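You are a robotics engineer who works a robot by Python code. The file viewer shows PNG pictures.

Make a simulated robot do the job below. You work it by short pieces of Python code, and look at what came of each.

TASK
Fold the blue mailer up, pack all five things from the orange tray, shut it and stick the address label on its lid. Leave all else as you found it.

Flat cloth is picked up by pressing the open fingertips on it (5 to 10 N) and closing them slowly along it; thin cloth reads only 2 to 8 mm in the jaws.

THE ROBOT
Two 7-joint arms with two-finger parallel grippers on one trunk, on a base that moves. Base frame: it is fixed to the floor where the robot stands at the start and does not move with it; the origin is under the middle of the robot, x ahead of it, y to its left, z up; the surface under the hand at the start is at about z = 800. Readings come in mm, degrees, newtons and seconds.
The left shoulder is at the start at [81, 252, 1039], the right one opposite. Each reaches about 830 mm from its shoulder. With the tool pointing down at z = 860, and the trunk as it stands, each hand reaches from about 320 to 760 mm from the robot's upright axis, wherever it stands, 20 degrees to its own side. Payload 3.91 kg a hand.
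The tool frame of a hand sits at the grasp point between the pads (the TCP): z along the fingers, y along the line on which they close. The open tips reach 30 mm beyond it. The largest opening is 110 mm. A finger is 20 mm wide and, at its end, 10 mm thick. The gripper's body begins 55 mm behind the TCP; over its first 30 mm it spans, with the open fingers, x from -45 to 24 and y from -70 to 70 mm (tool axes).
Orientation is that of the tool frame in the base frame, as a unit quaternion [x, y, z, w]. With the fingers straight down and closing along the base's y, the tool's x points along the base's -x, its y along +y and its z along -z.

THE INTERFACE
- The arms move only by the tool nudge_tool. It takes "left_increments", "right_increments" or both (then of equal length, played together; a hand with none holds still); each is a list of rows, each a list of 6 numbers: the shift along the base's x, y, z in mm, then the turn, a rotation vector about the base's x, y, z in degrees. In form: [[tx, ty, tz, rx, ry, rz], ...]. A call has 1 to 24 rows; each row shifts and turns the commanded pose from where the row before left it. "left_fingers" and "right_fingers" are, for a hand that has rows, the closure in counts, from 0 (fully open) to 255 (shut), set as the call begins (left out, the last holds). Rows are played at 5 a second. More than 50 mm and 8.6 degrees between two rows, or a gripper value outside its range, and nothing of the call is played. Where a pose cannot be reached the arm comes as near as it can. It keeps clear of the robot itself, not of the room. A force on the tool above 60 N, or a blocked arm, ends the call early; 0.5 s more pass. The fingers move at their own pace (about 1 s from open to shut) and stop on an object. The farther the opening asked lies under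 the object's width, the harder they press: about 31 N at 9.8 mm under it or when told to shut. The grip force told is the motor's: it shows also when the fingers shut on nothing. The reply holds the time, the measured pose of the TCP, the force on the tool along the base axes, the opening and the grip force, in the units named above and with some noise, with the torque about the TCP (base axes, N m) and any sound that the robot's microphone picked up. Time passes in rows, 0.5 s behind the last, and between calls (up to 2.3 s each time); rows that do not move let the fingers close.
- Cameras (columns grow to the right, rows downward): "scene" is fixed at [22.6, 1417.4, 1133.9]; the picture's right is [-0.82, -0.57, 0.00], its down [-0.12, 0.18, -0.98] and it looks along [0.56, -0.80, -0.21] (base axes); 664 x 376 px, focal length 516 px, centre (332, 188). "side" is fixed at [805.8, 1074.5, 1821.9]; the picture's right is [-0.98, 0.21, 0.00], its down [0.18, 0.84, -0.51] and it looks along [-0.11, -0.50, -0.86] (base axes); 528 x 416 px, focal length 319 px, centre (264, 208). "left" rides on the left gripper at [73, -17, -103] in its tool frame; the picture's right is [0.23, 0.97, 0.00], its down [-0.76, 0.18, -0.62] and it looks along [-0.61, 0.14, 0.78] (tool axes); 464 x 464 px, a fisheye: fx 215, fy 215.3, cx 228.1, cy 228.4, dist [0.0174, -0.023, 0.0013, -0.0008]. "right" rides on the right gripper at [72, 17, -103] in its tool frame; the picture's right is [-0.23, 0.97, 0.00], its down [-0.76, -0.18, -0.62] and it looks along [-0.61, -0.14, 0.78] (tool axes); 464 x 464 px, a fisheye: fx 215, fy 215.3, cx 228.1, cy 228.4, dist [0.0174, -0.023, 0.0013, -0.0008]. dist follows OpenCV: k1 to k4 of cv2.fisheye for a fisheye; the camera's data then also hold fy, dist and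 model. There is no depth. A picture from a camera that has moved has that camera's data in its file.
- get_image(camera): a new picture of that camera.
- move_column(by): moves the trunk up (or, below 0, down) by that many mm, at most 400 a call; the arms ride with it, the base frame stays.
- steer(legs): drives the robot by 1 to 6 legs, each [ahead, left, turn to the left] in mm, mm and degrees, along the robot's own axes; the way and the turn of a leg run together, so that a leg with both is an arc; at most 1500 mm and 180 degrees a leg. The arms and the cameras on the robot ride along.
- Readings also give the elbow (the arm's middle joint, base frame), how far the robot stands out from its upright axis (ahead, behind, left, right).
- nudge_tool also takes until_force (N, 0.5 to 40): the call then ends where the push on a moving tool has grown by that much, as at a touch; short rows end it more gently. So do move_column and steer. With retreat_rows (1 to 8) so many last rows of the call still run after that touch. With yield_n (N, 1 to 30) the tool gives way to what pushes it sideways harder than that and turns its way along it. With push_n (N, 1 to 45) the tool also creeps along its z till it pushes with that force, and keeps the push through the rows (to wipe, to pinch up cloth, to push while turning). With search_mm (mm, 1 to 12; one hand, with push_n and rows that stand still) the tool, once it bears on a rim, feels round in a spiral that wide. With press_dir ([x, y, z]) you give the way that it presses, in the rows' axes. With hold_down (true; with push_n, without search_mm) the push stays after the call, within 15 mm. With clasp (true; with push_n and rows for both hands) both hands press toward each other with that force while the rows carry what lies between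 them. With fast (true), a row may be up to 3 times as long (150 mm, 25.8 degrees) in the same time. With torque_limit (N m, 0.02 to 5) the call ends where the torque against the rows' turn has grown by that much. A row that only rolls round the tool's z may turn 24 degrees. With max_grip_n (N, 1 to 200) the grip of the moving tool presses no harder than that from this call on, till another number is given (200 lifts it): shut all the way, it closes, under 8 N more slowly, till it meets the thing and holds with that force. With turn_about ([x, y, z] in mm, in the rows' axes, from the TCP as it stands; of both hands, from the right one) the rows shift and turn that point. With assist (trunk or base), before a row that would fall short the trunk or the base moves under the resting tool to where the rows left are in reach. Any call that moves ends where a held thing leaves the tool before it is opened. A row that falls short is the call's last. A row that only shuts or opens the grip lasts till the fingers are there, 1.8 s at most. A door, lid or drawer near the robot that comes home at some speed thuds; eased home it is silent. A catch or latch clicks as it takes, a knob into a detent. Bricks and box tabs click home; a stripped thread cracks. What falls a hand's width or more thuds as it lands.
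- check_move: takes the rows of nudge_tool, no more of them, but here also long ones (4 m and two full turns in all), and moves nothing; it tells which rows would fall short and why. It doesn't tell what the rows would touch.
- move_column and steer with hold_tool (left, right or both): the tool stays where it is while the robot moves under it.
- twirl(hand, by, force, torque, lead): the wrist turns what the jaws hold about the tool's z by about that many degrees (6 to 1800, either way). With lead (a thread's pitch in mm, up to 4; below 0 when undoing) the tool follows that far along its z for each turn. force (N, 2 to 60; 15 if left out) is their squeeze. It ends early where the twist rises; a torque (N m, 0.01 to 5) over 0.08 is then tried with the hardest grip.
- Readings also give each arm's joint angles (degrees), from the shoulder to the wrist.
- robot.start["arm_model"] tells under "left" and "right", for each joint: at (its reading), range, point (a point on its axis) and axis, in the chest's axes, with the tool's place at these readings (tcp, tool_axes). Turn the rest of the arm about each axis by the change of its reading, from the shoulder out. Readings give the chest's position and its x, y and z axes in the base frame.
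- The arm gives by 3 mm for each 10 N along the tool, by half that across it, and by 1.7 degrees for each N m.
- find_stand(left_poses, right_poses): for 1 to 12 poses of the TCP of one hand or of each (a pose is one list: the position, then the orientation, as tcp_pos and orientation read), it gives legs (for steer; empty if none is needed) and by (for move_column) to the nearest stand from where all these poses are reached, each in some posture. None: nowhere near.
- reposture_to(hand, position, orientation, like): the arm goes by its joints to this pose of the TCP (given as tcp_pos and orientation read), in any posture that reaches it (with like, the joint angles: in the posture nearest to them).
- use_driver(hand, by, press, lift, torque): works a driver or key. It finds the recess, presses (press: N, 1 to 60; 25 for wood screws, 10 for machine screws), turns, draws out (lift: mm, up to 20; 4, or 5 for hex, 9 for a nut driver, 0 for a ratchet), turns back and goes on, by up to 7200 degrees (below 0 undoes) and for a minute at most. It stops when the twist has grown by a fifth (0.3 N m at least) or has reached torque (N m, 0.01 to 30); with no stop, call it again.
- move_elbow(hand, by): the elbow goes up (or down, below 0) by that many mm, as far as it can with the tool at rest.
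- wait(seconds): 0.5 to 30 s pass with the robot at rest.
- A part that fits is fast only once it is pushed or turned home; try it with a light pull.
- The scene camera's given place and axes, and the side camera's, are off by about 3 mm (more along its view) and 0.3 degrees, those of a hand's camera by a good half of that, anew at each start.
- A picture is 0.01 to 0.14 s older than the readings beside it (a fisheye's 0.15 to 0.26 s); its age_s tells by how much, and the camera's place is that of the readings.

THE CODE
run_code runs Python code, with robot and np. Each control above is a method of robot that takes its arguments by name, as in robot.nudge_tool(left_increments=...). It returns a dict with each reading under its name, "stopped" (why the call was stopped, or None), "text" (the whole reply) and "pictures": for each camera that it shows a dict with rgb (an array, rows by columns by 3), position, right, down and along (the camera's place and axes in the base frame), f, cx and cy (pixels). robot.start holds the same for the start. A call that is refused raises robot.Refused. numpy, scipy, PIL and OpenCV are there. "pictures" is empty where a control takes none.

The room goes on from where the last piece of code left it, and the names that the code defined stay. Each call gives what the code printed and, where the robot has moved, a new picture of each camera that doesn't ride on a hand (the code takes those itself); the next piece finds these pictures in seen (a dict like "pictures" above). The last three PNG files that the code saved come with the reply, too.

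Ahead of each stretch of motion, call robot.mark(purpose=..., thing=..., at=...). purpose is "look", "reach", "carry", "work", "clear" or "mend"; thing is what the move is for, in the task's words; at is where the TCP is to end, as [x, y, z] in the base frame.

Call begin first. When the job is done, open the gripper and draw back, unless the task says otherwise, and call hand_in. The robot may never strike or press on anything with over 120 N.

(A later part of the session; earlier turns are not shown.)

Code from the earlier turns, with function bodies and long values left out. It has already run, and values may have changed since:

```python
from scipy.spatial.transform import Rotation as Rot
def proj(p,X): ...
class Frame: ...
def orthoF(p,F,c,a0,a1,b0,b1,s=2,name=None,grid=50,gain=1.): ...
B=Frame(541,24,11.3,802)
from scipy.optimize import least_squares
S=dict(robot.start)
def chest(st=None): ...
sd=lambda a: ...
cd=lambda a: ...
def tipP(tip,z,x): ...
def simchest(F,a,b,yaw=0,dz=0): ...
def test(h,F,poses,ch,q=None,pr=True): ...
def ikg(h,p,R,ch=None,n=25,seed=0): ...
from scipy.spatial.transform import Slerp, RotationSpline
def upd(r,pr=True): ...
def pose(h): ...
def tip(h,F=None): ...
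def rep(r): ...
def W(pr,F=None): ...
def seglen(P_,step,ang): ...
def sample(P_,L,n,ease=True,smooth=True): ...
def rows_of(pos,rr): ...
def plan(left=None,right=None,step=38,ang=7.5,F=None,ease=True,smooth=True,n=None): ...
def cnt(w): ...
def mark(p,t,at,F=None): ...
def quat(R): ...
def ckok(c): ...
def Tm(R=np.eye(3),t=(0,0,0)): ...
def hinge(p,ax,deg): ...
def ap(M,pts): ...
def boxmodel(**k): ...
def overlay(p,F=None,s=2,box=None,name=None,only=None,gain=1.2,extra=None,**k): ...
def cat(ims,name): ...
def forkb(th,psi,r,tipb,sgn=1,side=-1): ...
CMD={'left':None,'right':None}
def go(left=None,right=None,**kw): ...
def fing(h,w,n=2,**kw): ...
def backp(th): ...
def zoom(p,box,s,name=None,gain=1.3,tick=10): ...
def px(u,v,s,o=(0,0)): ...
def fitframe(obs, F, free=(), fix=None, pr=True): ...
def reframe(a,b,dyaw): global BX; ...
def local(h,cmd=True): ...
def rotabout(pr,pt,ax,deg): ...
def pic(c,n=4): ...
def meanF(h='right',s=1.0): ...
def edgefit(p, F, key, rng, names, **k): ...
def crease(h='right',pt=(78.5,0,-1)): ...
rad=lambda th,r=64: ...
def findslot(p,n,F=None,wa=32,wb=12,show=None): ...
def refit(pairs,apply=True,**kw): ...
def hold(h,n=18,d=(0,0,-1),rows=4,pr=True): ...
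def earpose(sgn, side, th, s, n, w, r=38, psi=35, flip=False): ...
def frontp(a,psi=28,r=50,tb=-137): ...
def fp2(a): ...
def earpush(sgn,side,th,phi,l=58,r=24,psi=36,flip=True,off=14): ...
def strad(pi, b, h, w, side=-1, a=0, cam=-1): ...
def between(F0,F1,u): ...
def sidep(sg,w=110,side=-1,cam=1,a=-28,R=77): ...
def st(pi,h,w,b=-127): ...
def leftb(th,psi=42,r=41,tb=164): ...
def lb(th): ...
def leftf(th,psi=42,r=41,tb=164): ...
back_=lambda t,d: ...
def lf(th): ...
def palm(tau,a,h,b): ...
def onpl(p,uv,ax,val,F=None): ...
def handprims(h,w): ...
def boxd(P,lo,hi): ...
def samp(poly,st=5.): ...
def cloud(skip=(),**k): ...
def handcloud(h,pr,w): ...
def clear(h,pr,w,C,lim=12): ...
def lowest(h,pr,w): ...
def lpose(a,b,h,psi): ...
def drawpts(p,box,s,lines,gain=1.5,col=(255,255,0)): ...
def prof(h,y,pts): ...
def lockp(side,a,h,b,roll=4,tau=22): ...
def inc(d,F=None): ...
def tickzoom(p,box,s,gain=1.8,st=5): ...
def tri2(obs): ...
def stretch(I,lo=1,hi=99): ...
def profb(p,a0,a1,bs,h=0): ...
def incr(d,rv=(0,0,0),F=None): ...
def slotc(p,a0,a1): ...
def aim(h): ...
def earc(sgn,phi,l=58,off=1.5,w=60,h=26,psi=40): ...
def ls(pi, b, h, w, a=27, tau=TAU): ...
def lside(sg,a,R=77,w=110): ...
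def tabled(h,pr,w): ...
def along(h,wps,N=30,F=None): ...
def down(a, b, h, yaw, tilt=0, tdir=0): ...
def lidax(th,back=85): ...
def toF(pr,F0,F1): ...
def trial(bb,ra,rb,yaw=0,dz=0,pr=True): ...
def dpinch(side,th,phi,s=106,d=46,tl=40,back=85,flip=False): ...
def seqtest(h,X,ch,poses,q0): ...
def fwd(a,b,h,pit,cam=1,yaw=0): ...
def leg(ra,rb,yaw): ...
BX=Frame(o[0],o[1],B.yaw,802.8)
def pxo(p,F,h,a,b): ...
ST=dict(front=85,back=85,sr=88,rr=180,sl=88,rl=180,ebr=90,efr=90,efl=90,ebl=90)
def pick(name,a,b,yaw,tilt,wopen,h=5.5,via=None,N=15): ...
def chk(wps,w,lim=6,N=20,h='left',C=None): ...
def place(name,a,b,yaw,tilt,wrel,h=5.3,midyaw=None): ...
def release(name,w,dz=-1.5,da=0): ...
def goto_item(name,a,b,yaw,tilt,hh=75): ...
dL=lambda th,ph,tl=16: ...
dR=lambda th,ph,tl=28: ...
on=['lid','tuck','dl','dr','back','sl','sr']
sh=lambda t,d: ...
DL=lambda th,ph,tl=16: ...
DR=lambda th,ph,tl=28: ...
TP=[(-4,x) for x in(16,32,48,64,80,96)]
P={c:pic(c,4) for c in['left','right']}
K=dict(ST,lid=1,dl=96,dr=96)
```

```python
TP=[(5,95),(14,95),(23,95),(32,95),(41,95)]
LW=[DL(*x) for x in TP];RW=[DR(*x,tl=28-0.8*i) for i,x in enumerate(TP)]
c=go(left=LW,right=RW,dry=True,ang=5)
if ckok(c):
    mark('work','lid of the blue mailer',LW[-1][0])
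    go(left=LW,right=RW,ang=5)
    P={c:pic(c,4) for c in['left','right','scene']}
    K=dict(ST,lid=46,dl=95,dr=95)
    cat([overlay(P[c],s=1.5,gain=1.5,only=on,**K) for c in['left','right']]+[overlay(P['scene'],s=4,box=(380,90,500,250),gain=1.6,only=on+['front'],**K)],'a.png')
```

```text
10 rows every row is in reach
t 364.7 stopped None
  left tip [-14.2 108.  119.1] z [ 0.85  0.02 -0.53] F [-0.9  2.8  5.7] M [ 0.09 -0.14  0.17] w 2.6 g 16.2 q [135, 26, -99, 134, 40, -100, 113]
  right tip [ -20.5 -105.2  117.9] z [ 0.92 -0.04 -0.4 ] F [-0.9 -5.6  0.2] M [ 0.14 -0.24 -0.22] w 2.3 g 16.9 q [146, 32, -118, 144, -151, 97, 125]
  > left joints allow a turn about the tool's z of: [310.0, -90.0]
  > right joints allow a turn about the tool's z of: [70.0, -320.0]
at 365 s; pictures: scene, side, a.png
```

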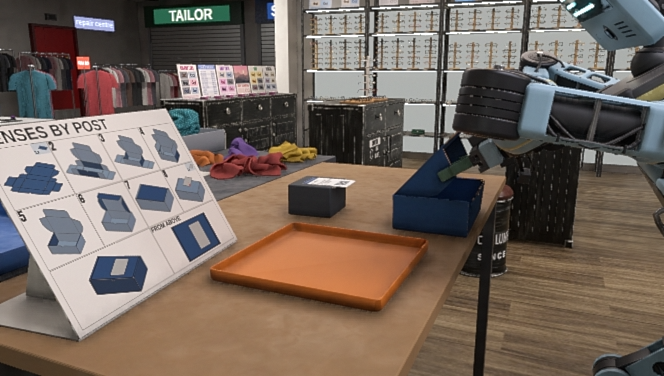

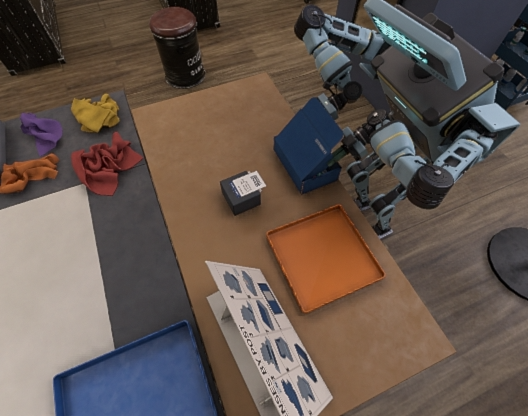

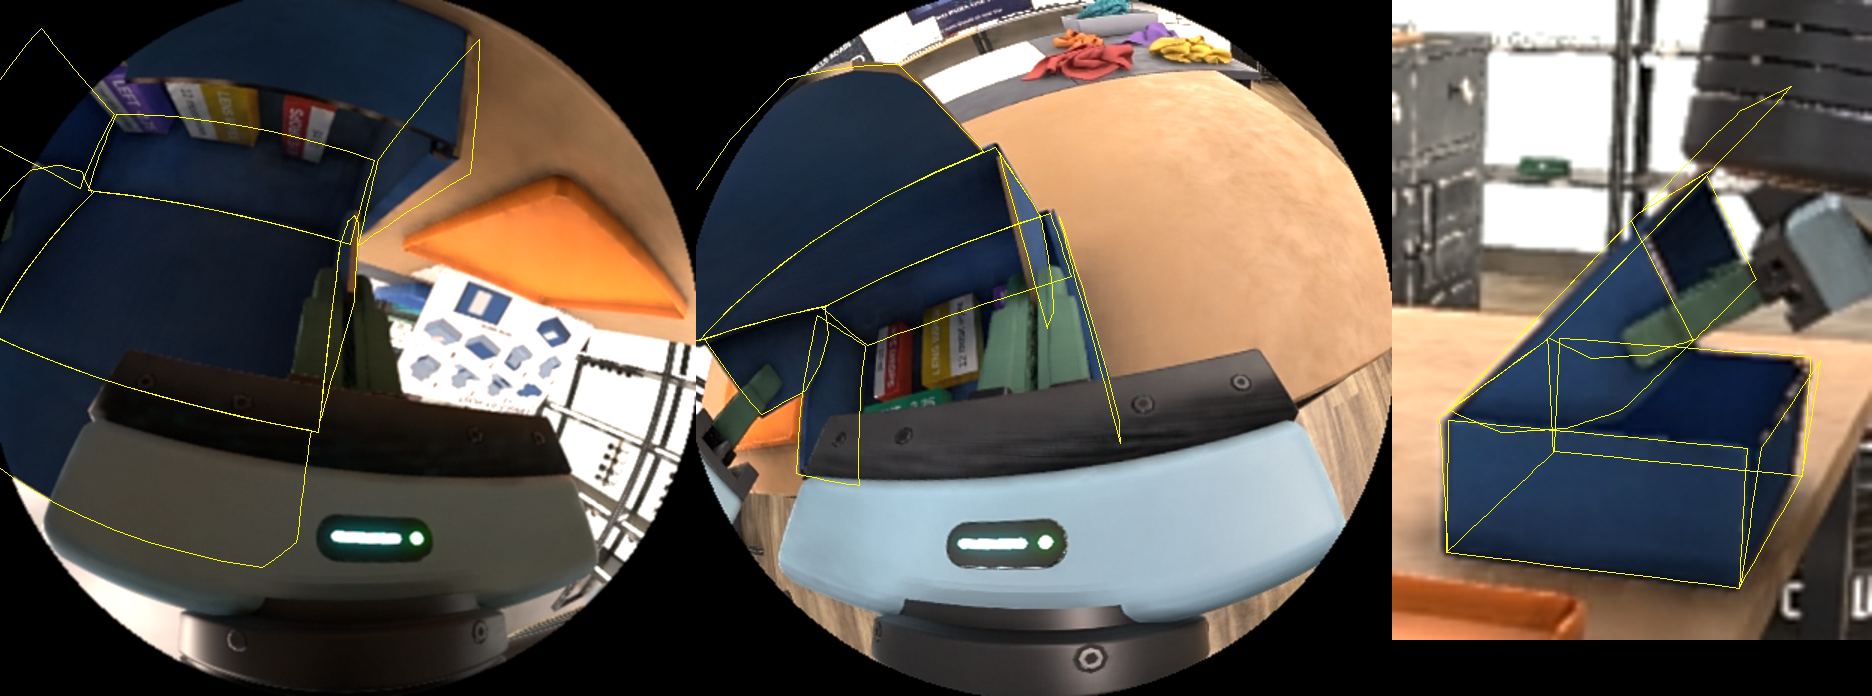

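```python
HH=np.array([86.3,0,73.3])
def wedge(th,ph,r=45):
    Cc=HH+153*np.array([-sd(th),0,cd(th)]);u=np.array([-sd(th+ph),0,cd(th+ph)]);n=np.array([cd(th+ph),0,sd(th+ph)]);return Cc,u,n,Cc+r*u+1.5*n
def tuckp(th,ph,pit,w,r=45,b=25,off=0):
    # front finger's tip touches the tuck flap's outer face; its pad-side corner at about r from the crease
    Cc,u,n,K=wedge(th,ph,r);y=np.array([sd(pit),0,cd(pit)]);K=K+n*(max(0,10*(y@n))+off)
    return tipP(K+y*w/2+[0,b,0],[cd(pit),0,-sd(pit)],[0,1,0])
def reargap(t,th,w):
    y=t[1][:,1]*np.sign(t[1][0,1]);P_=t[0]+30*t[1][:,2]+y*w/2;nl=np.array([cd(th),0,sd(th)]);return ((P_-HH)@nl-1.5).round(1),(153-(P_-HH)@np.array([-sd(th),0,cd(th)])).round(0)
seq=[(41.5,0,80,12),(41.5,25,80,0),(41.5,50,82,0),(41.5,74,84,0),(50,100,84,0),(60,101,74,0),(70,101,64,0)]
for dz in(0,100):
    ch=chest();ch=(ch[0]+[0,0,dz],ch[1]);print(dz)
    print('L',*seqtest('left',BX,ch,[tuckp(a,b_,c,64,off=d) for a,b_,c,d in seq],[134,5,-65,84,88,-114,-12]),sep='\n  ')
    r0=local('right')
    RWs=[back_(r0,34),sh(back_(r0,36),[0,-30,0]),tipP([-45,-131,88],[0.75,0.25,-0.6],[1,0,1]),tipP([-40,-129,80],[0.6,0.35,-0.72],[1,0,1])]
    print('R',*seqtest('right',BX,ch,RWs,S['right_joint angles']),sep='\n  ')
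Rc=handcloud('right',local('right',False),3)
for a,b_,c,d in seq:
    t=tuckp(a,b_,c,64,off=d);C=cloud(**dict(ST,lid=a+5,dl=90,dr=90,tuck=b_));
    print(a,b_,reargap(t,a,64),clear('left',t,64,C,8), clear('right',local('right',False),3,{'tuck':C['tuck']},12) if a<42 else '',clear('left',t,64,{'R':Rc},20))
```

```text
0
L
   0.0 [136, 5, -66, 78, 87, -114, -18]
   0.0 [133, 7, -66, 86, 88, -114, -11]
   0.0 [130, 7, -67, 89, 88, -113, -10]
   0.0 [128, 7, -68, 88, 87, -112, -11]
   0.0 [125, 9, -70, 90, 85, -109, -10]
   0.0 [123, 11, -73, 102, 76, -106, -4]
   0.0 [122, 12, -78, 111, 66, -104, 3]
R
  19.7 [148, 27, -113, 143, -140, 102, 126]
  33.4 [149, 32, -113, 143, -139, 100, 122]
  16.8 [145, 56, -114, 143, -139, 63, 98]
   0.0 [147, 60, -114, 140, -126, 53, 86]
100
L
   0.0 [126, 8, -71, 88, 81, -107, -13]
   0.0 [123, 10, -72, 95, 81, -107, -8]
   0.0 [121, 10, -73, 96, 80, -106, -8]
   0.0 [119, 10, -74, 94, 80, -104, -9]
   0.0 [116, 11, -77, 94, 77, -101, -10]
   0.0 [114, 13, -81, 104, 66, -99, -3]
   0.0 [112, 13, -86, 112, 54, -98, 4]
R
   0.2 [135, 24, -129, 143, -163, 105, 134]
  13.7 [140, 24, -135, 143, -163, 102, 139]
   2.4 [67, 53, -55, 142, -163, 74, 70]
   0.0 [72, 55, -53, 137, -143, 69, 62]
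41.5 0 (np.float64(75.1), np.float64(-12.0)) [] [] []
41.5 25 (np.float64(40.4), np.float64(-10.0)) ['f-/tuck 1'] [] []
41.5 50 (np.float64(19.1), np.float64(4.0)) ['f-/tuck 0'] ['palm/tuck 5'] []
41.5 74 (np.float64(7.8), np.float64(23.0)) ['f-/tuck -0'] ['f+/tuck 11', 'f-/tuck 3'] []
50 100 (np.float64(-0.0), np.float64(51.0)) ['f+/lid 1', 'f-/tuck 0']  []
60 101 (np.float64(0.1), np.float64(52.0)) ['f+/lid 1', 'f-/tuck 0']  ['palm/R 12']
70 101 (np.float64(0.1), np.float64(52.0)) ['f+/lid 1', 'f-/tuck 1']  ['palm/R 9', 'body/R 13']
at 365 s; pictures: none, as the robot has not moved
```

```python
for da,dz in((-70,0),(-90,0),(-70,60)):
    ch=chest();ch=(ch[0]+B.d([da,0,dz]),ch[1]);print(da,dz)
    print('L',*seqtest('left',BX,ch,[tuckp(a,b_,c,64,off=d) for a,b_,c,d in seq[::2]]+[toF(fwd(218,338,72,35,yaw=4.5),B,BX)],[134,5,-65,84,88,-114,-12]),sep='\n  ')
    print('R',*seqtest('right',BX,ch,[r0]+RWs+[toF(fwd(218,338,72,35,yaw=4.5),B,BX),fwd(-35,-10,90,35)],S['right_joint angles']),sep='\n  ')
```

```text
-70 0
L
   0.0 [138, -1, -69, 57, 82, -110, -33]
   0.0 [132, 4, -70, 71, 84, -109, -24]
   0.0 [127, 5, -72, 72, 82, -106, -24]
   0.0 [122, 12, -78, 98, 64, -99, -9]
   0.0 [121, -5, -92, 39, 40, -55, -24]
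R
   0.0 [146, 33, -119, 130, -151, 84, 118]
   0.0 [149, 33, -117, 136, -148, 89, 119]
   0.0 [150, 39, -120, 139, -151, 86, 117]
   0.0 [150, 51, -123, 134, -143, 54, 101]
   0.0 [154, 51, -125, 126, -121, 41, 82]
   0.1 [133, -8, -127, 42, -108, 38, -20]
   0.0 [152, 14, -121, 121, -133, 76, 30]
-90 0
L
   0.0 [139, -4, -70, 48, 81, -108, -39]
   0.0 [133, 2, -71, 65, 83, -108, -29]
   0.0 [128, 3, -73, 66, 81, -105, -29]
   0.0 [122, 11, -78, 93, 63, -97, -13]
   0.1 [120, -14, -91, 20, 46, -47, -33]
R
   0.0 [146, 32, -119, 127, -151, 81, 116]
   0.0 [148, 33, -118, 133, -149, 85, 118]
   0.0 [150, 39, -120, 135, -151, 83, 116]
   0.0 [150, 50, -123, 130, -142, 51, 99]
   0.0 [153, 50, -125, 122, -118, 39, 79]
   0.2 [127, -12, -120, 25, -104, 37, -35]
   0.1 [146, 17, -116, 117, -135, 78, 23]
-70 60
L
   0.0 [132, 2, -71, 65, 80, -106, -29]
   0.0 [126, 6, -72, 76, 80, -105, -22]
   0.0 [121, 6, -75, 76, 78, -101, -23]
   0.0 [116, 12, -82, 99, 58, -95, -8]
   0.0 [115, -8, -94, 34, 37, -50, -20]
R
   0.0 [140, 30, -124, 128, -160, 85, 123]
   0.0 [141, 30, -123, 135, -158, 90, 124]
   0.0 [143, 36, -126, 137, -161, 88, 123]
   0.0 [145, 47, -130, 132, -158, 53, 111]
   0.0 [153, 46, -137, 125, -139, 34, 100]
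   0.1 [127, -10, -132, 37, -110, 33, -15]
   0.0 [145, 11, -126, 119, -141, 77, 36]
at 365 s; pictures: none, as the robot has not moved
```

```python
mark('clear','left side flap of the lid',local('left')[0]+[-65,0,0])
upd(robot.nudge_tool(left_increments=[incr([0,0,2])],left_fingers=cnt(32),max_grip_n=40))
upd(robot.steer(legs=[[-65,0,0]],hold_tool='right'))
for h in CMD: CMD[h]=None
P={c:pic(c,6) for c in['left','right','scene']}
K=dict(ST,lid=46.5,dl=88,dr=95)
cat([overlay(P[c],s=1.5,gain=1.7,only=on,**K) for c in['left','right']]+[overlay(P['scene'],s=4,box=(380,90,500,250),gain=1.6,only=on+['front'],**K)],'a.png')
```

```text
t 365.4 stopped None
  left tip [-13.  107.  119.9] z [ 0.84  0.02 -0.54] F [-0.7  0.5 -0.3] M [-0.04 -0.02  0.02] w 31.6 g 0.2 q [135, 26, -99, 134, 40, -99, 112]
  right tip [ -21.  -106.2  118.2] z [ 0.91 -0.03 -0.41] F [-0.6 -0.9  2.1] M [ 0.05  0.03 -0.01] w 1.8 g 16.2 q [147, 32, -118, 144, -150, 96, 124]
  > left joints allow a turn about the tool's z of: [310.0, -90.0]
t 367.2 stopped None
  left tip [-78.5 106.9 120.6] z [ 0.84  0.02 -0.54] F [-1.2 -0.4  0.4] M [-0.03 -0.    0.  ] w 31.6 g 0.0 q [134, 26, -99, 134, 40, -99, 112]
  right tip [ -19.9 -105.3  118.6] z [ 0.91 -0.04 -0.41] F [ 1.3 -1.2 -0.1] M [-0.14  0.16 -0.02] w 1.9 g 16.0 q [145, 33, -118, 131, -152, 85, 117]
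at 367 s; pictures: scene, side, a.png
```

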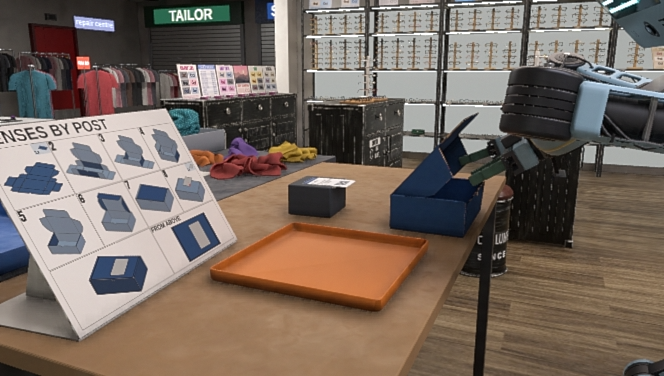

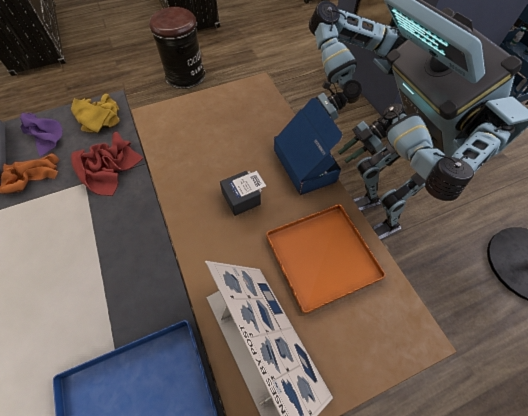

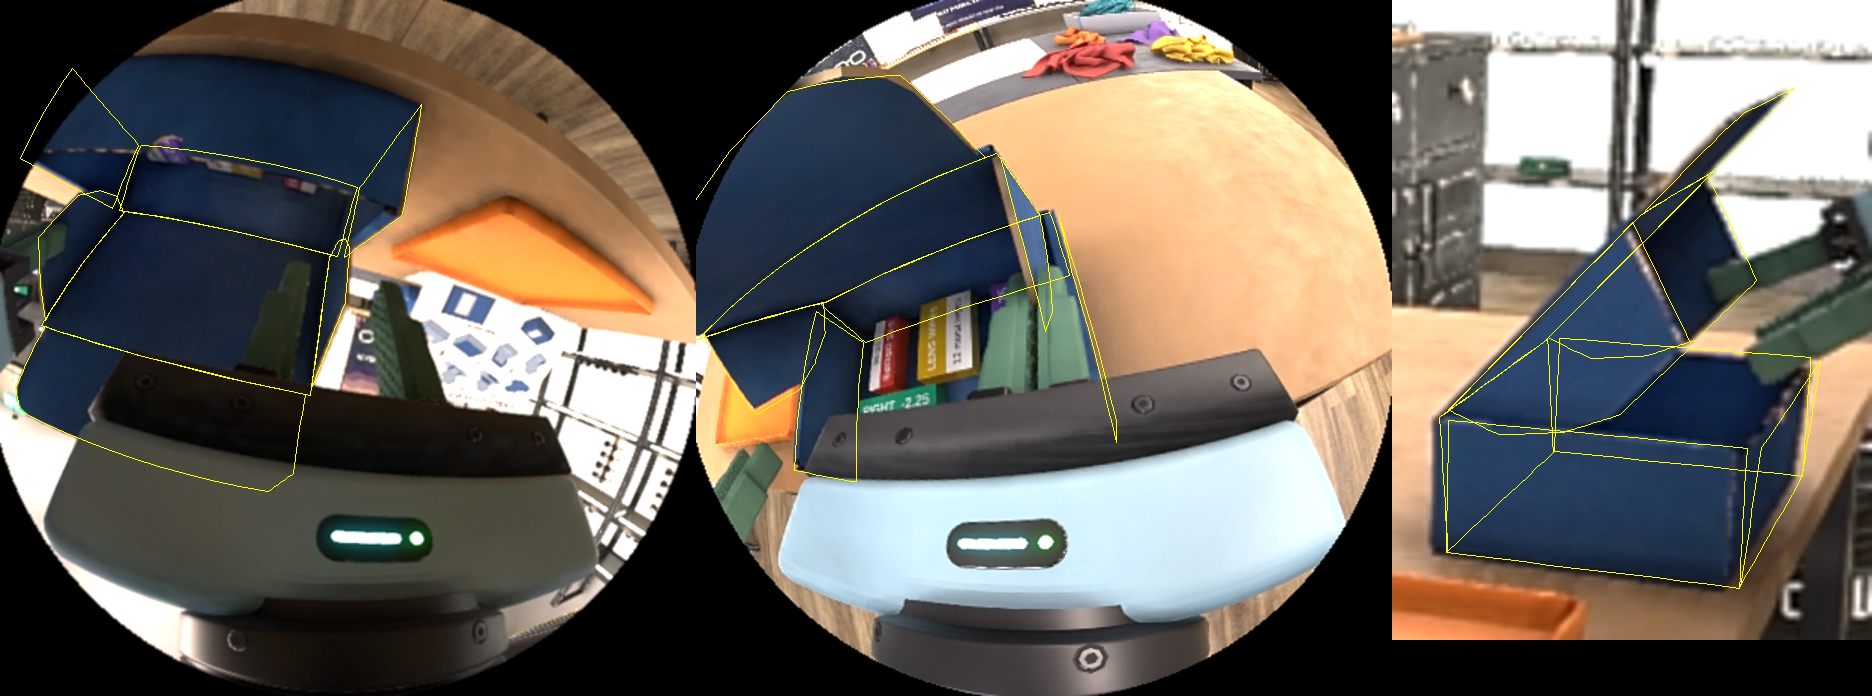

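```python
reframe(3,0,-1.5);HH=np.array([85.3,0,73.3]);TH=42
l0=local('left',False);pre=tuckp(TH,0,80,64,off=14)
def mixp(tp,Ra,Rb,u):
    R=Slerp([0,1],Rot.from_matrix([Ra,Rb]))(u).as_matrix();return np.array(tp,float)-30*R[:,2],R
LW=[mixp([-98,112,175],l0[1],pre[1],.25),mixp([-92,105,262],l0[1],pre[1],.6),mixp([-35,60,288],l0[1],pre[1],.9),pre]
C=cloud(**dict(ST,lid=TH+5,dl=88,dr=95));C['R']=handcloud('right',local('right',False),3)
o=chk(LW,64,12,N=24,C=C)
c=go(left=LW,dry=True)
print(tip('left'),pre[0]+30*pre[1][:,2])
```

```text
clear
16 rows every row is in reach
[-84.26603967 104.75624057 120.59407778] [  2.14695838  25.         242.0454909 ]
at 367 s; pictures: scene, side
```

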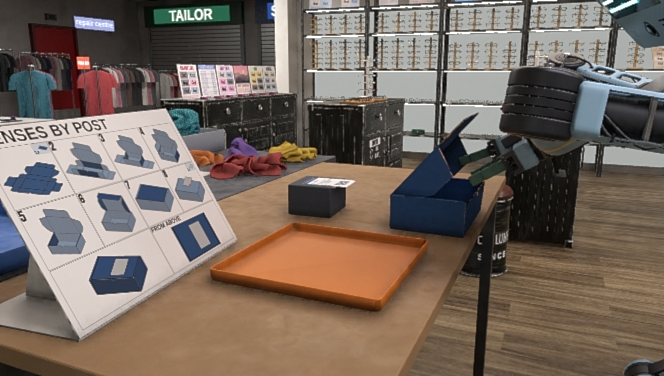

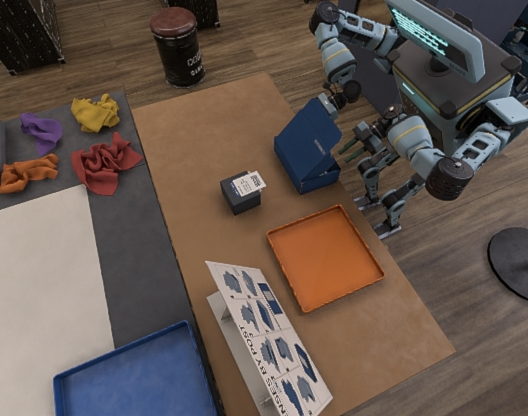

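```python
mark('reach','tuck flap of the lid',pre[0])
go(left=LW,lw=64,pr=False)
mark('work','tuck flap of the lid',tuckp(TH,55,82,64)[0])
go(left=[tuckp(TH,x,81,64) for x in(4,20,38,55)],step=9)
P={c:pic(c,6) for c in['left','right','scene']}
K=dict(ST,lid=TH+5,dl=88,dr=95,tuck=55)
cat([overlay(P[c],s=1.5,gain=1.7,only=on,**K) for c in['left','right']]+[overlay(P['scene'],s=4,box=(380,90,500,250),gain=1.6,only=on+['front'],**K)],'a.png')
```

```text
t 372.9 stopped None
  left tip [-30.1  23.3 190.1] z [ 0.16 -0.   -0.99] F [ 1.1 -3.1  5.7] M [-0.16  0.17  0.06] w 63.0 g 0.1 q [143, 7, -89, 74, 100, -95, -24]
  right tip [ -20.  -104.3  117.9] z [ 0.91 -0.01 -0.41] F [-1.2  3.4 -3.3] M [-0.09 -0.21  0.29] w 2.6 g 16.9 q [145, 33, -119, 132, -153, 85, 117]
  > left joints allow a turn about the tool's z of: [140.0, -200.0]
at 373 s; pictures: scene, side, a.png
```

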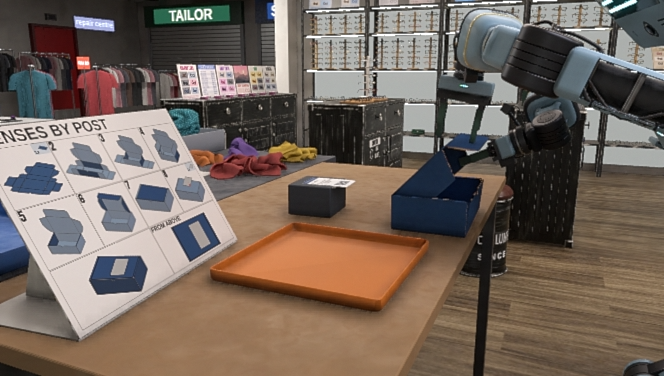

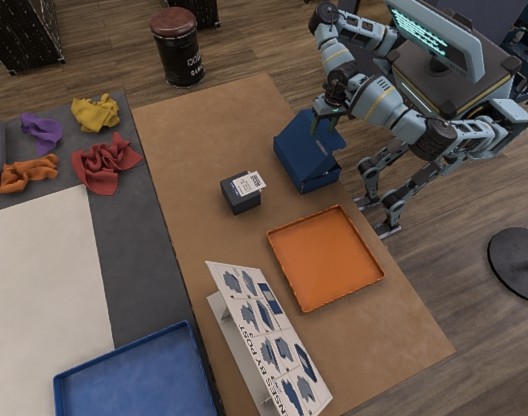

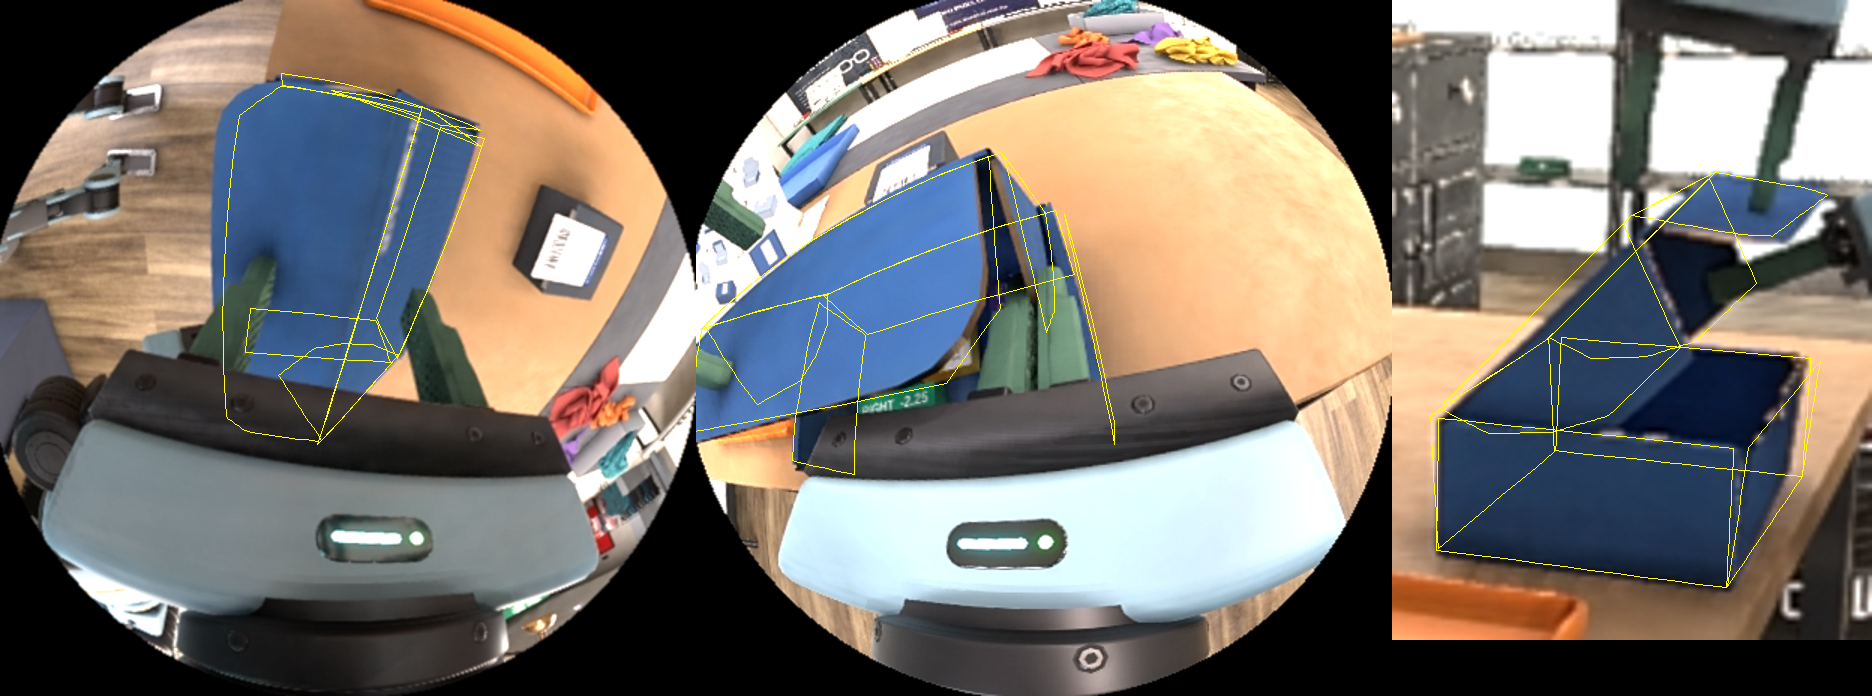

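```python
def bpt(name,th,ph):
    H=np.array([85,0,73.3]);es=np.array([-sd(th),0,cd(th)]);u=np.array([-sd(th+ph),0,cd(th+ph)])
    return {'LBb':[78.5,124.4,-2.8],'LFb':[-78.5,124.4,-2.8],'RFb':[-79.9,-122,-2.8],'crL':H+153*es+[0,110,0],'crR':H+153*es+[0,-110,0],'tipL':H+153*es+70*u+[0,93,0],'tipR':H+153*es+70*u+[0,-93,0],'hL':H+[0,120,0],'hR':H+[0,-120,0],'FLt':[-85,120,73.3],'FRt':[-85,-120,73.3]}[name]
def fitbox(obs,th0,ph0):
    def f(x):
        o=BX.w([x[0],x[1],0]);F=Frame(o[0],o[1],BX.yaw+x[2],802.8)
        return np.concatenate([proj(p,F.w(np.array(bpt(n,x[3],x[4]),float)))+.5-np.array(uv) for p,n,uv in obs]+[[0.02*(x[3]-th0),0.02*(x[4]-ph0)]])
    s=least_squares(f,[0,0,0,th0,ph0]);print(s.x.round(1),s.fun.round(1));return s.x
cat([tickzoom(P['scene'],(385,125,495,245),7,gain=1.8,st=10),tickzoom(P['left'],(130,40,340,300),3.3,gain=1.8,st=20)],'a.png')
```

```text
at 373 s; pictures: a.png
```

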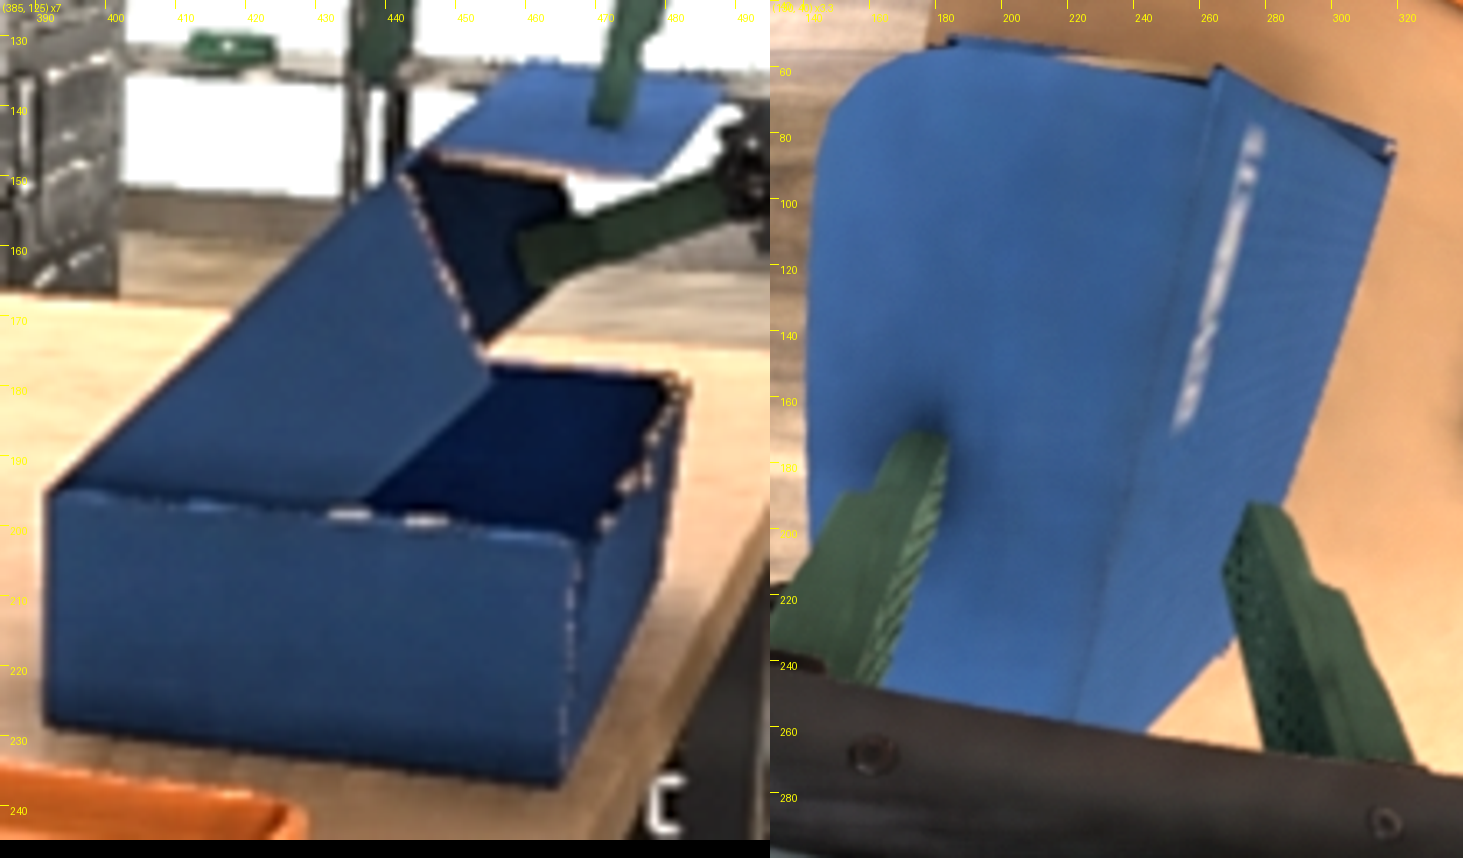

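```python
sc=P['scene'];lf_=P['left']
x=fitbox([(sc,'LBb',(391,228.4)),(sc,'LFb',(464.7,237.4)),(sc,'RFb',(479.5,207.5)),(sc,'crL',(444,147.3)),(sc,'crR',(460,134)),(sc,'tipL',(478.5,150.5)),(sc,'tipR',(489,137.5)),(lf_,'crL',(263,65)),(lf_,'tipL',(149,74)),(lf_,'hL',(319,85))],46,45)
def holdR(a,b,h,lean=15): return tipP([a,b,h],[0,sd(lean),-cd(lean)],[0,1,0])
r0=local('right',False);hov=holdR(3,-132,104)
RW=[back_(r0,36),sh(back_(r0,42),[0,-45,0]),mixp([-40,-185,140],r0[1],hov[1],.35),mixp([-10,-165,125],r0[1],hov[1],.8),hov]
C=cloud(**dict(ST,lid=x[3]+5,dl=88,dr=88,tuck=x[4]));C['L']=handcloud('left',local('left',False),64)
o=chk(RW,32,10,N=24,C=C,h='right');go(right=RW,dry=True);
```

```text
[ 0.9  4.5  2.6 44.5 49.8] [ 0.8  1.8  0.9  1.4  0.8  2.8 -0.4  0.   0.1  1.6  1.1  0.2 -0.   2.5
  2.7 -0.6 -2.4  1.5  2.5  0.4 -0.   0.1]
[(0, ['palm/tuck -5', 'f+/dr 5']), (1, ['f+/dr 7']), (24, ['f+/dr 10', 'f-/dr 8'])]
17 rows every row is in reach
at 373 s; pictures: scene, side
```

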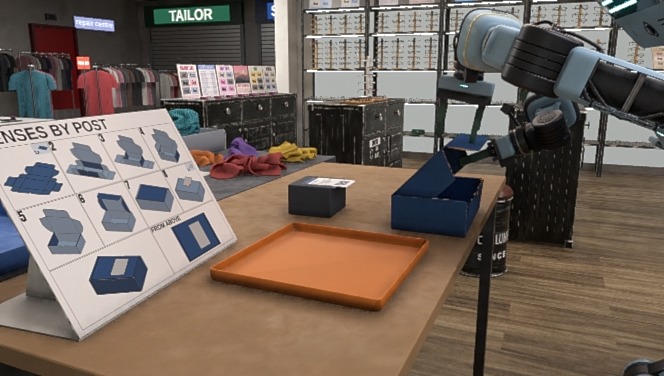

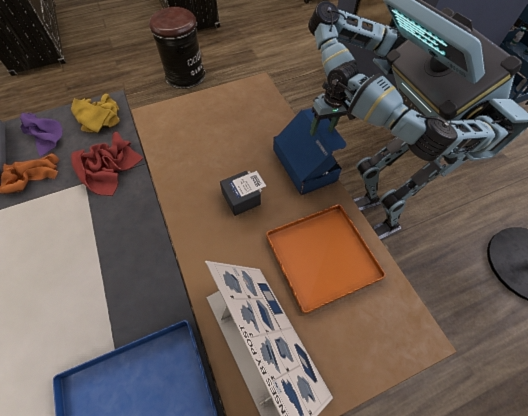

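```python
RW=[back_(r0,42),sh(back_(r0,48),[0,-50,0]),mixp([-42,-188,140],r0[1],hov[1],.35),mixp([-10,-168,125],r0[1],hov[1],.8),holdR(3,-138,106)]
mark('reach','right side wall of the blue mailer',holdR(3,-125,78)[0])
upd(robot.nudge_tool(right_increments=[[0]*6],right_fingers=cnt(60),max_grip_n=40),pr=False);CMD['right']=None
go(right=RW)
P={c:pic(c,6) for c in['left','right','scene']}
cat([tickzoom(P['scene'],(385,125,495,245),6,gain=1.8,st=10),tickzoom(P['left'],(130,40,340,300),2.7,gain=1.8,st=20),overlay(P['right'],s=1.55,gain=1.6,only=['sr','ir','dr'],**dict(ST,lid=52,dr=88))],'a.png')
```

```text
t 378.5 stopped None
  left tip [-31.9  24.5 187.7] z [ 0.15 -0.   -0.99] F [-1.1  0.5  2.8] M [0.03 0.15 0.02] w 63.9 g 0.7 q [143, 7, -89, 74, 100, -95, -24]
  right tip [   3.3 -135.8  108.1] z [ 0.01  0.25 -0.97] F [-0.4 -1.  -0.8] M [0.02 0.01 0.02] w 59.7 g 0.1 q [142, 36, -104, 83, -65, 77, -44]
  > right joints allow a turn about the tool's z of: [230.0, -130.0]
at 378 s; pictures: scene, side, a.png
```

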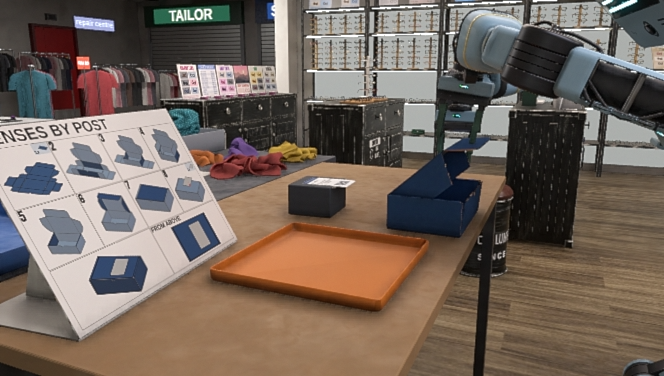

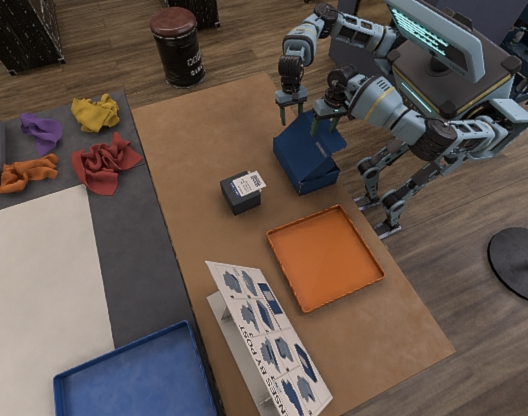

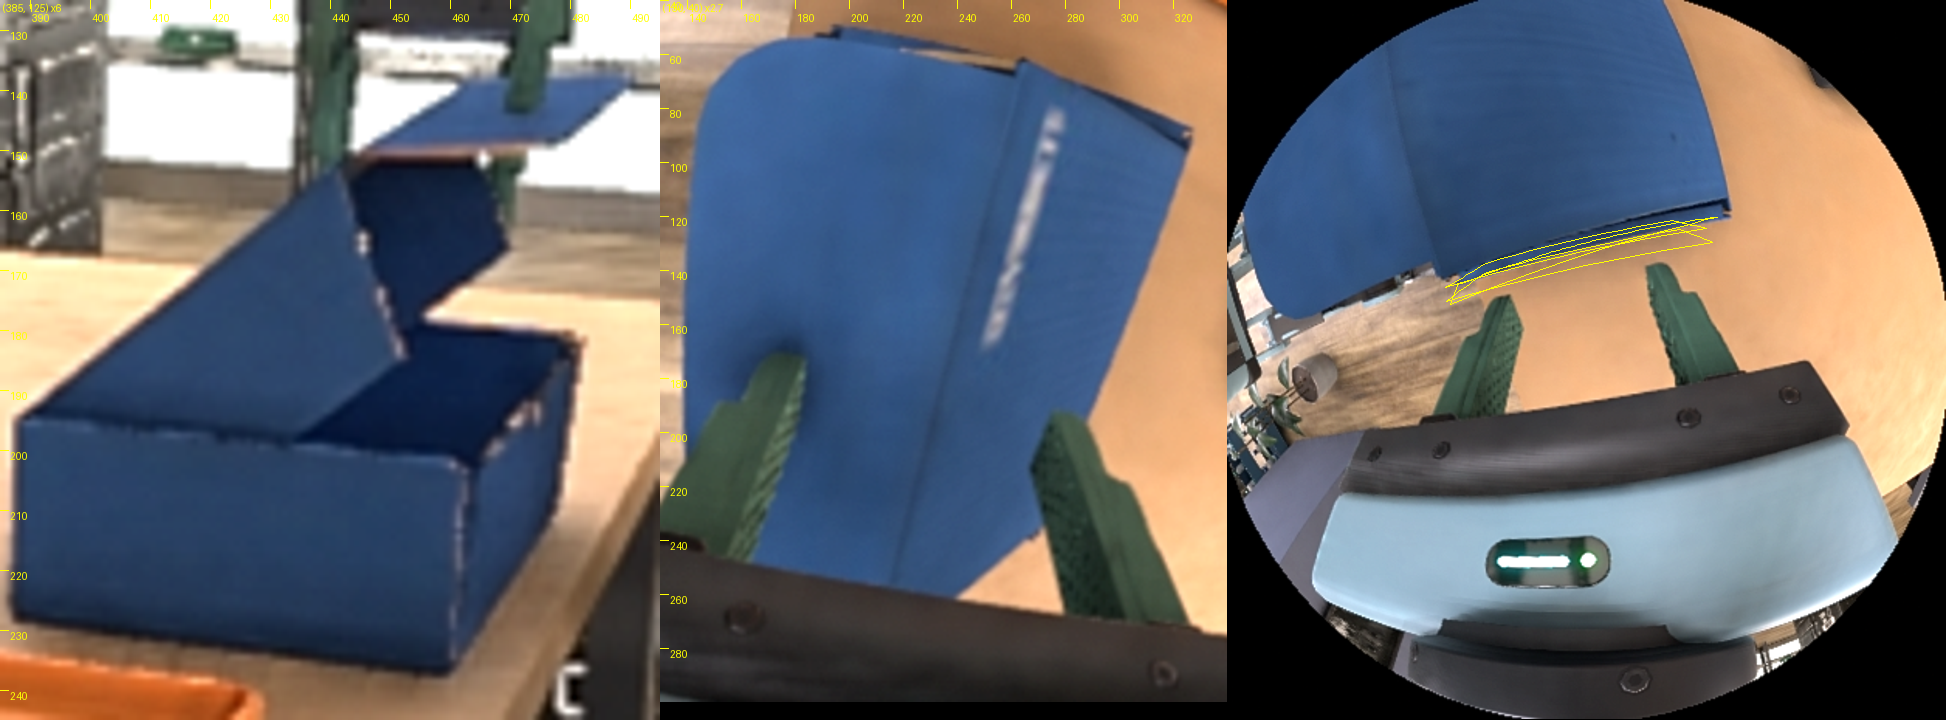

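```python
sc=P['scene'];lf_=P['left']
x=fitbox([(sc,'LBb',(387.2,228.2)),(sc,'LFb',(460.5,237.2)),(sc,'RFb',(478,210)),(sc,'crL',(444,151)),(sc,'crR',(462,138.3)),(sc,'tipL',(479,148)),(sc,'tipR',(490,137.3)),(lf_,'crL',(262.5,66.5)),(lf_,'tipL',(145,74)),(lf_,'hL',(326,89))],49,35)
orthoF(P['right'],BX,75,-100,120,-150,-80,s=5,grid=10,gain=2.0).rotate(-90,expand=True).save('a.png')
```

```text
[ 6.8  5.8  1.5 48.6 34. ] [ 1.1  1.5  0.9  1.5  0.6  0.4 -0.9  0.3 -0.7  0.7  0.4 -0.3  0.3  0.2
  0.  -0.8  0.2  0.7  0.9  1.  -0.  -0. ]
at 378 s; pictures: a.png
```

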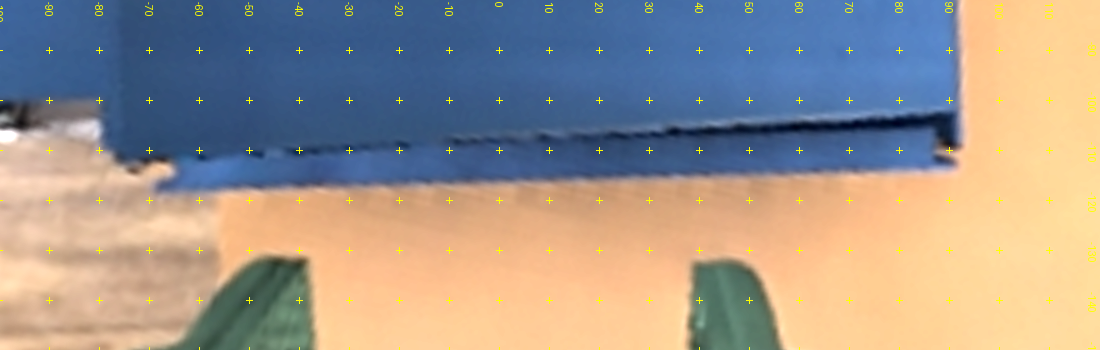

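```python
reframe(7.5,5.8,1.6)
for h in CMD: CMD[h]=None
go(right=[holdR(2,-127,94),holdR(2,-124.5,80)],step=12,pr=False)
hold('right',24)
pr_=pic('right',4);zoom(pr_,(110,100,350,260),4,name='a.png',gain=1.7);
```

```text
t 380.7 stopped None
  left tip [-38.   19.6 188.5] z [ 0.16 -0.   -0.99] F [-0.2 -1.3  2.4] M [-0.02  0.09  0.04] w 63.4 g 0.0 q [143, 7, -89, 74, 100, -95, -24]
  right tip [   0.3 -125.2   73.8] z [ 0.01  0.27 -0.96] F [-0.8 -0.8 22.4] M [0.26 0.36 0.06] w 59.7 g 0.3 q [137, 33, -104, 80, -66, 74, -46]
  > right joints allow a turn about the tool's z of: [230.0, -130.0]
at 381 s; pictures: scene, side, a.png
```

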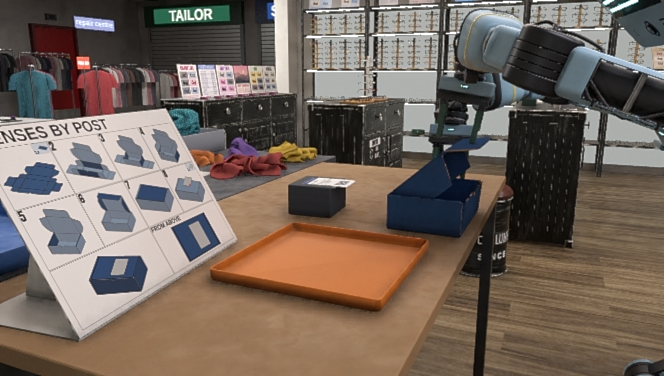

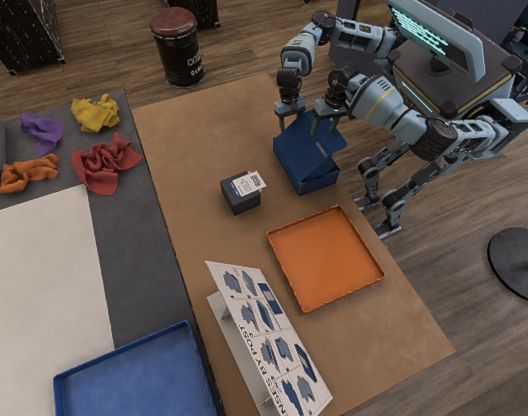

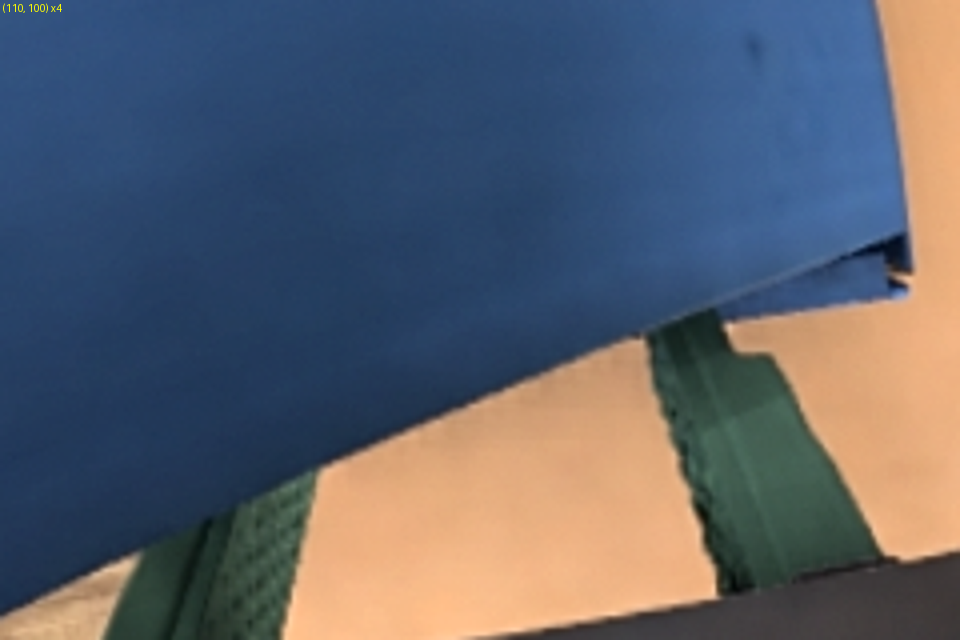

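```python
def bpt(name,th,ph,Ha=79.5):
    H=np.array([Ha,0,73.6]);es=np.array([-sd(th),0,cd(th)]);u=np.array([-sd(th+ph),0,cd(th+ph)])
    return {'LBb':[78.5,124.4,-2.8],'LFb':[-78.5,124.4,-2.8],'RFb':[-79.9,-122,-2.8],'crL':H+153*es+[0,110,0],'crR':H+153*es+[0,-110,0],'tipL':H+153*es+70*u+[0,93,0],'tipR':H+153*es+70*u+[0,-93,0],'hL':H+[0,120,0],'hR':H+[0,-120,0]}[name]
x=fitbox([(sc,'LBb',(387.2,228.2)),(sc,'LFb',(460.5,237.2)),(sc,'RFb',(478,210)),(sc,'crL',(444,151)),(sc,'crR',(462,138.3)),(sc,'tipL',(479,148)),(sc,'tipR',(490,137.3)),(lf_,'crL',(262.5,66.5)),(lf_,'tipL',(145,74)),(lf_,'hL',(326,89))],49,35)
HH=np.array([79.5+x[0],0,73.6])
l0=local('left',False);y=l0[1][:,1];K0=l0[0]+30*l0[1][:,2]-y*31.7;print('inner corner',K0.round(1),'Cc',wedge(x[3],x[4])[0].round(1),'r',np.linalg.norm((K0-wedge(x[3],x[4])[0])[[0,2]]))
from scipy.optimize import brentq
for th in(50,55,60,65,70,75):
    for w in(63.4,56):
        try: pit=brentq(lambda p_:float((lambda t:((t[0]+30*t[1][:,2]+t[1][:,1]*w/2-HH)@np.array([cd(th),0,sd(th)])-1.5))(tuckp(th,106,p_,w,r=42))),40,110)
        except Exception as e: pit=np.nan
        Cc,u,n,K=wedge(th,106,42);print(th,w,'pitch',round(pit,1),'tip',(Cc+70*u)[[0,2]].round(1),'K',K[[0,2]].round(1))
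```

```text
[ 2.6 -0.3 -0.2 47.7 36.8] [-0.5  1.2 -1.   1.2 -0.6  0.2 -0.7 -0.7 -0.3 -0.1  0.7 -0.1  0.8  0.4
  0.5 -0.8 -0.7  0.6 -0.2  0.8 -0.   0. ]
inner corner [-69.3  20.6 183.5] Cc [-31.    0.  176.5] r 38.889609022222416
50 63.4 pitch 88.2 tip [-63.5 108. ] K [-53.5 134.2]
50 56 pitch 81.0 tip [-63.5 108. ] K [-53.5 134.2]
55 63.4 pitch 83.2 tip [-66.   95.2] K [-58.3 122.1]
55 56 pitch 76.0 tip [-66.   95.2] K [-58.3 122.1]
60 63.4 pitch 78.2 tip [-67.3  82.2] K [-62.  109.7]
60 56 pitch 71.0 tip [-67.3  82.2] K [-62.  109.7]
65 63.4 pitch 73.2 tip [-67.5  69.1] K [-64.6  97. ]
65 56 pitch 66.0 tip [-67.5  69.1] K [-64.6  97. ]
70 63.4 pitch 68.2 tip [-66.5  56.1] K [-66.1  84.1]
70 56 pitch 61.0 tip [-66.5  56.1] K [-66.1  84.1]
75 63.4 pitch 63.2 tip [-64.4  43.2] K [-66.4  71.2]
75 56 pitch 56.0 tip [-64.4  43.2] K [-66.4  71.2]
at 381 s; pictures: none, as the robot has not moved
```

```python
mark('work','tuck flap of the lid',tuckp(52,103,85,63.4,r=42)[0])
LW=[tuckp(a,b_,c,63.4,r=r_,b=20) for a,b_,c,r_ in[(48,55,82,39.5),(49,72,83,40),(50,88,84,41),(52,103,85,42)]]
go(left=LW,step=7)
P={c:pic(c,6) for c in['left','scene']}
K=dict(ST,back=88,lid=54,dl=88,dr=88,tuck=103)
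cat([overlay(P['scene'],s=6,box=(380,110,500,245),gain=1.7,only=on+['front'],**K),overlay(P['left'],s=1.7,gain=1.5,only=on+['front'],**K)],'a.png')
```

```text
t 383.1 stopped None
  left tip [-28.6  21.5 135.2] z [ 0.08  0.   -1.  ] F [-3.   0.4  2.3] M [-0.01  0.15 -0.02] w 64.0 g 1.1 q [137, 6, -90, 71, 98, -94, -25]
  right tip [   0.5 -124.6   73.7] z [ 0.01  0.27 -0.96] F [-2.7 -1.  24. ] M [0.22 0.34 0.01] w 59.7 g 0.4 q [137, 33, -104, 80, -66, 74, -46]
  > left joints allow a turn about the tool's z of: [140.0, -200.0]
at 383 s; pictures: scene, side, a.png
```

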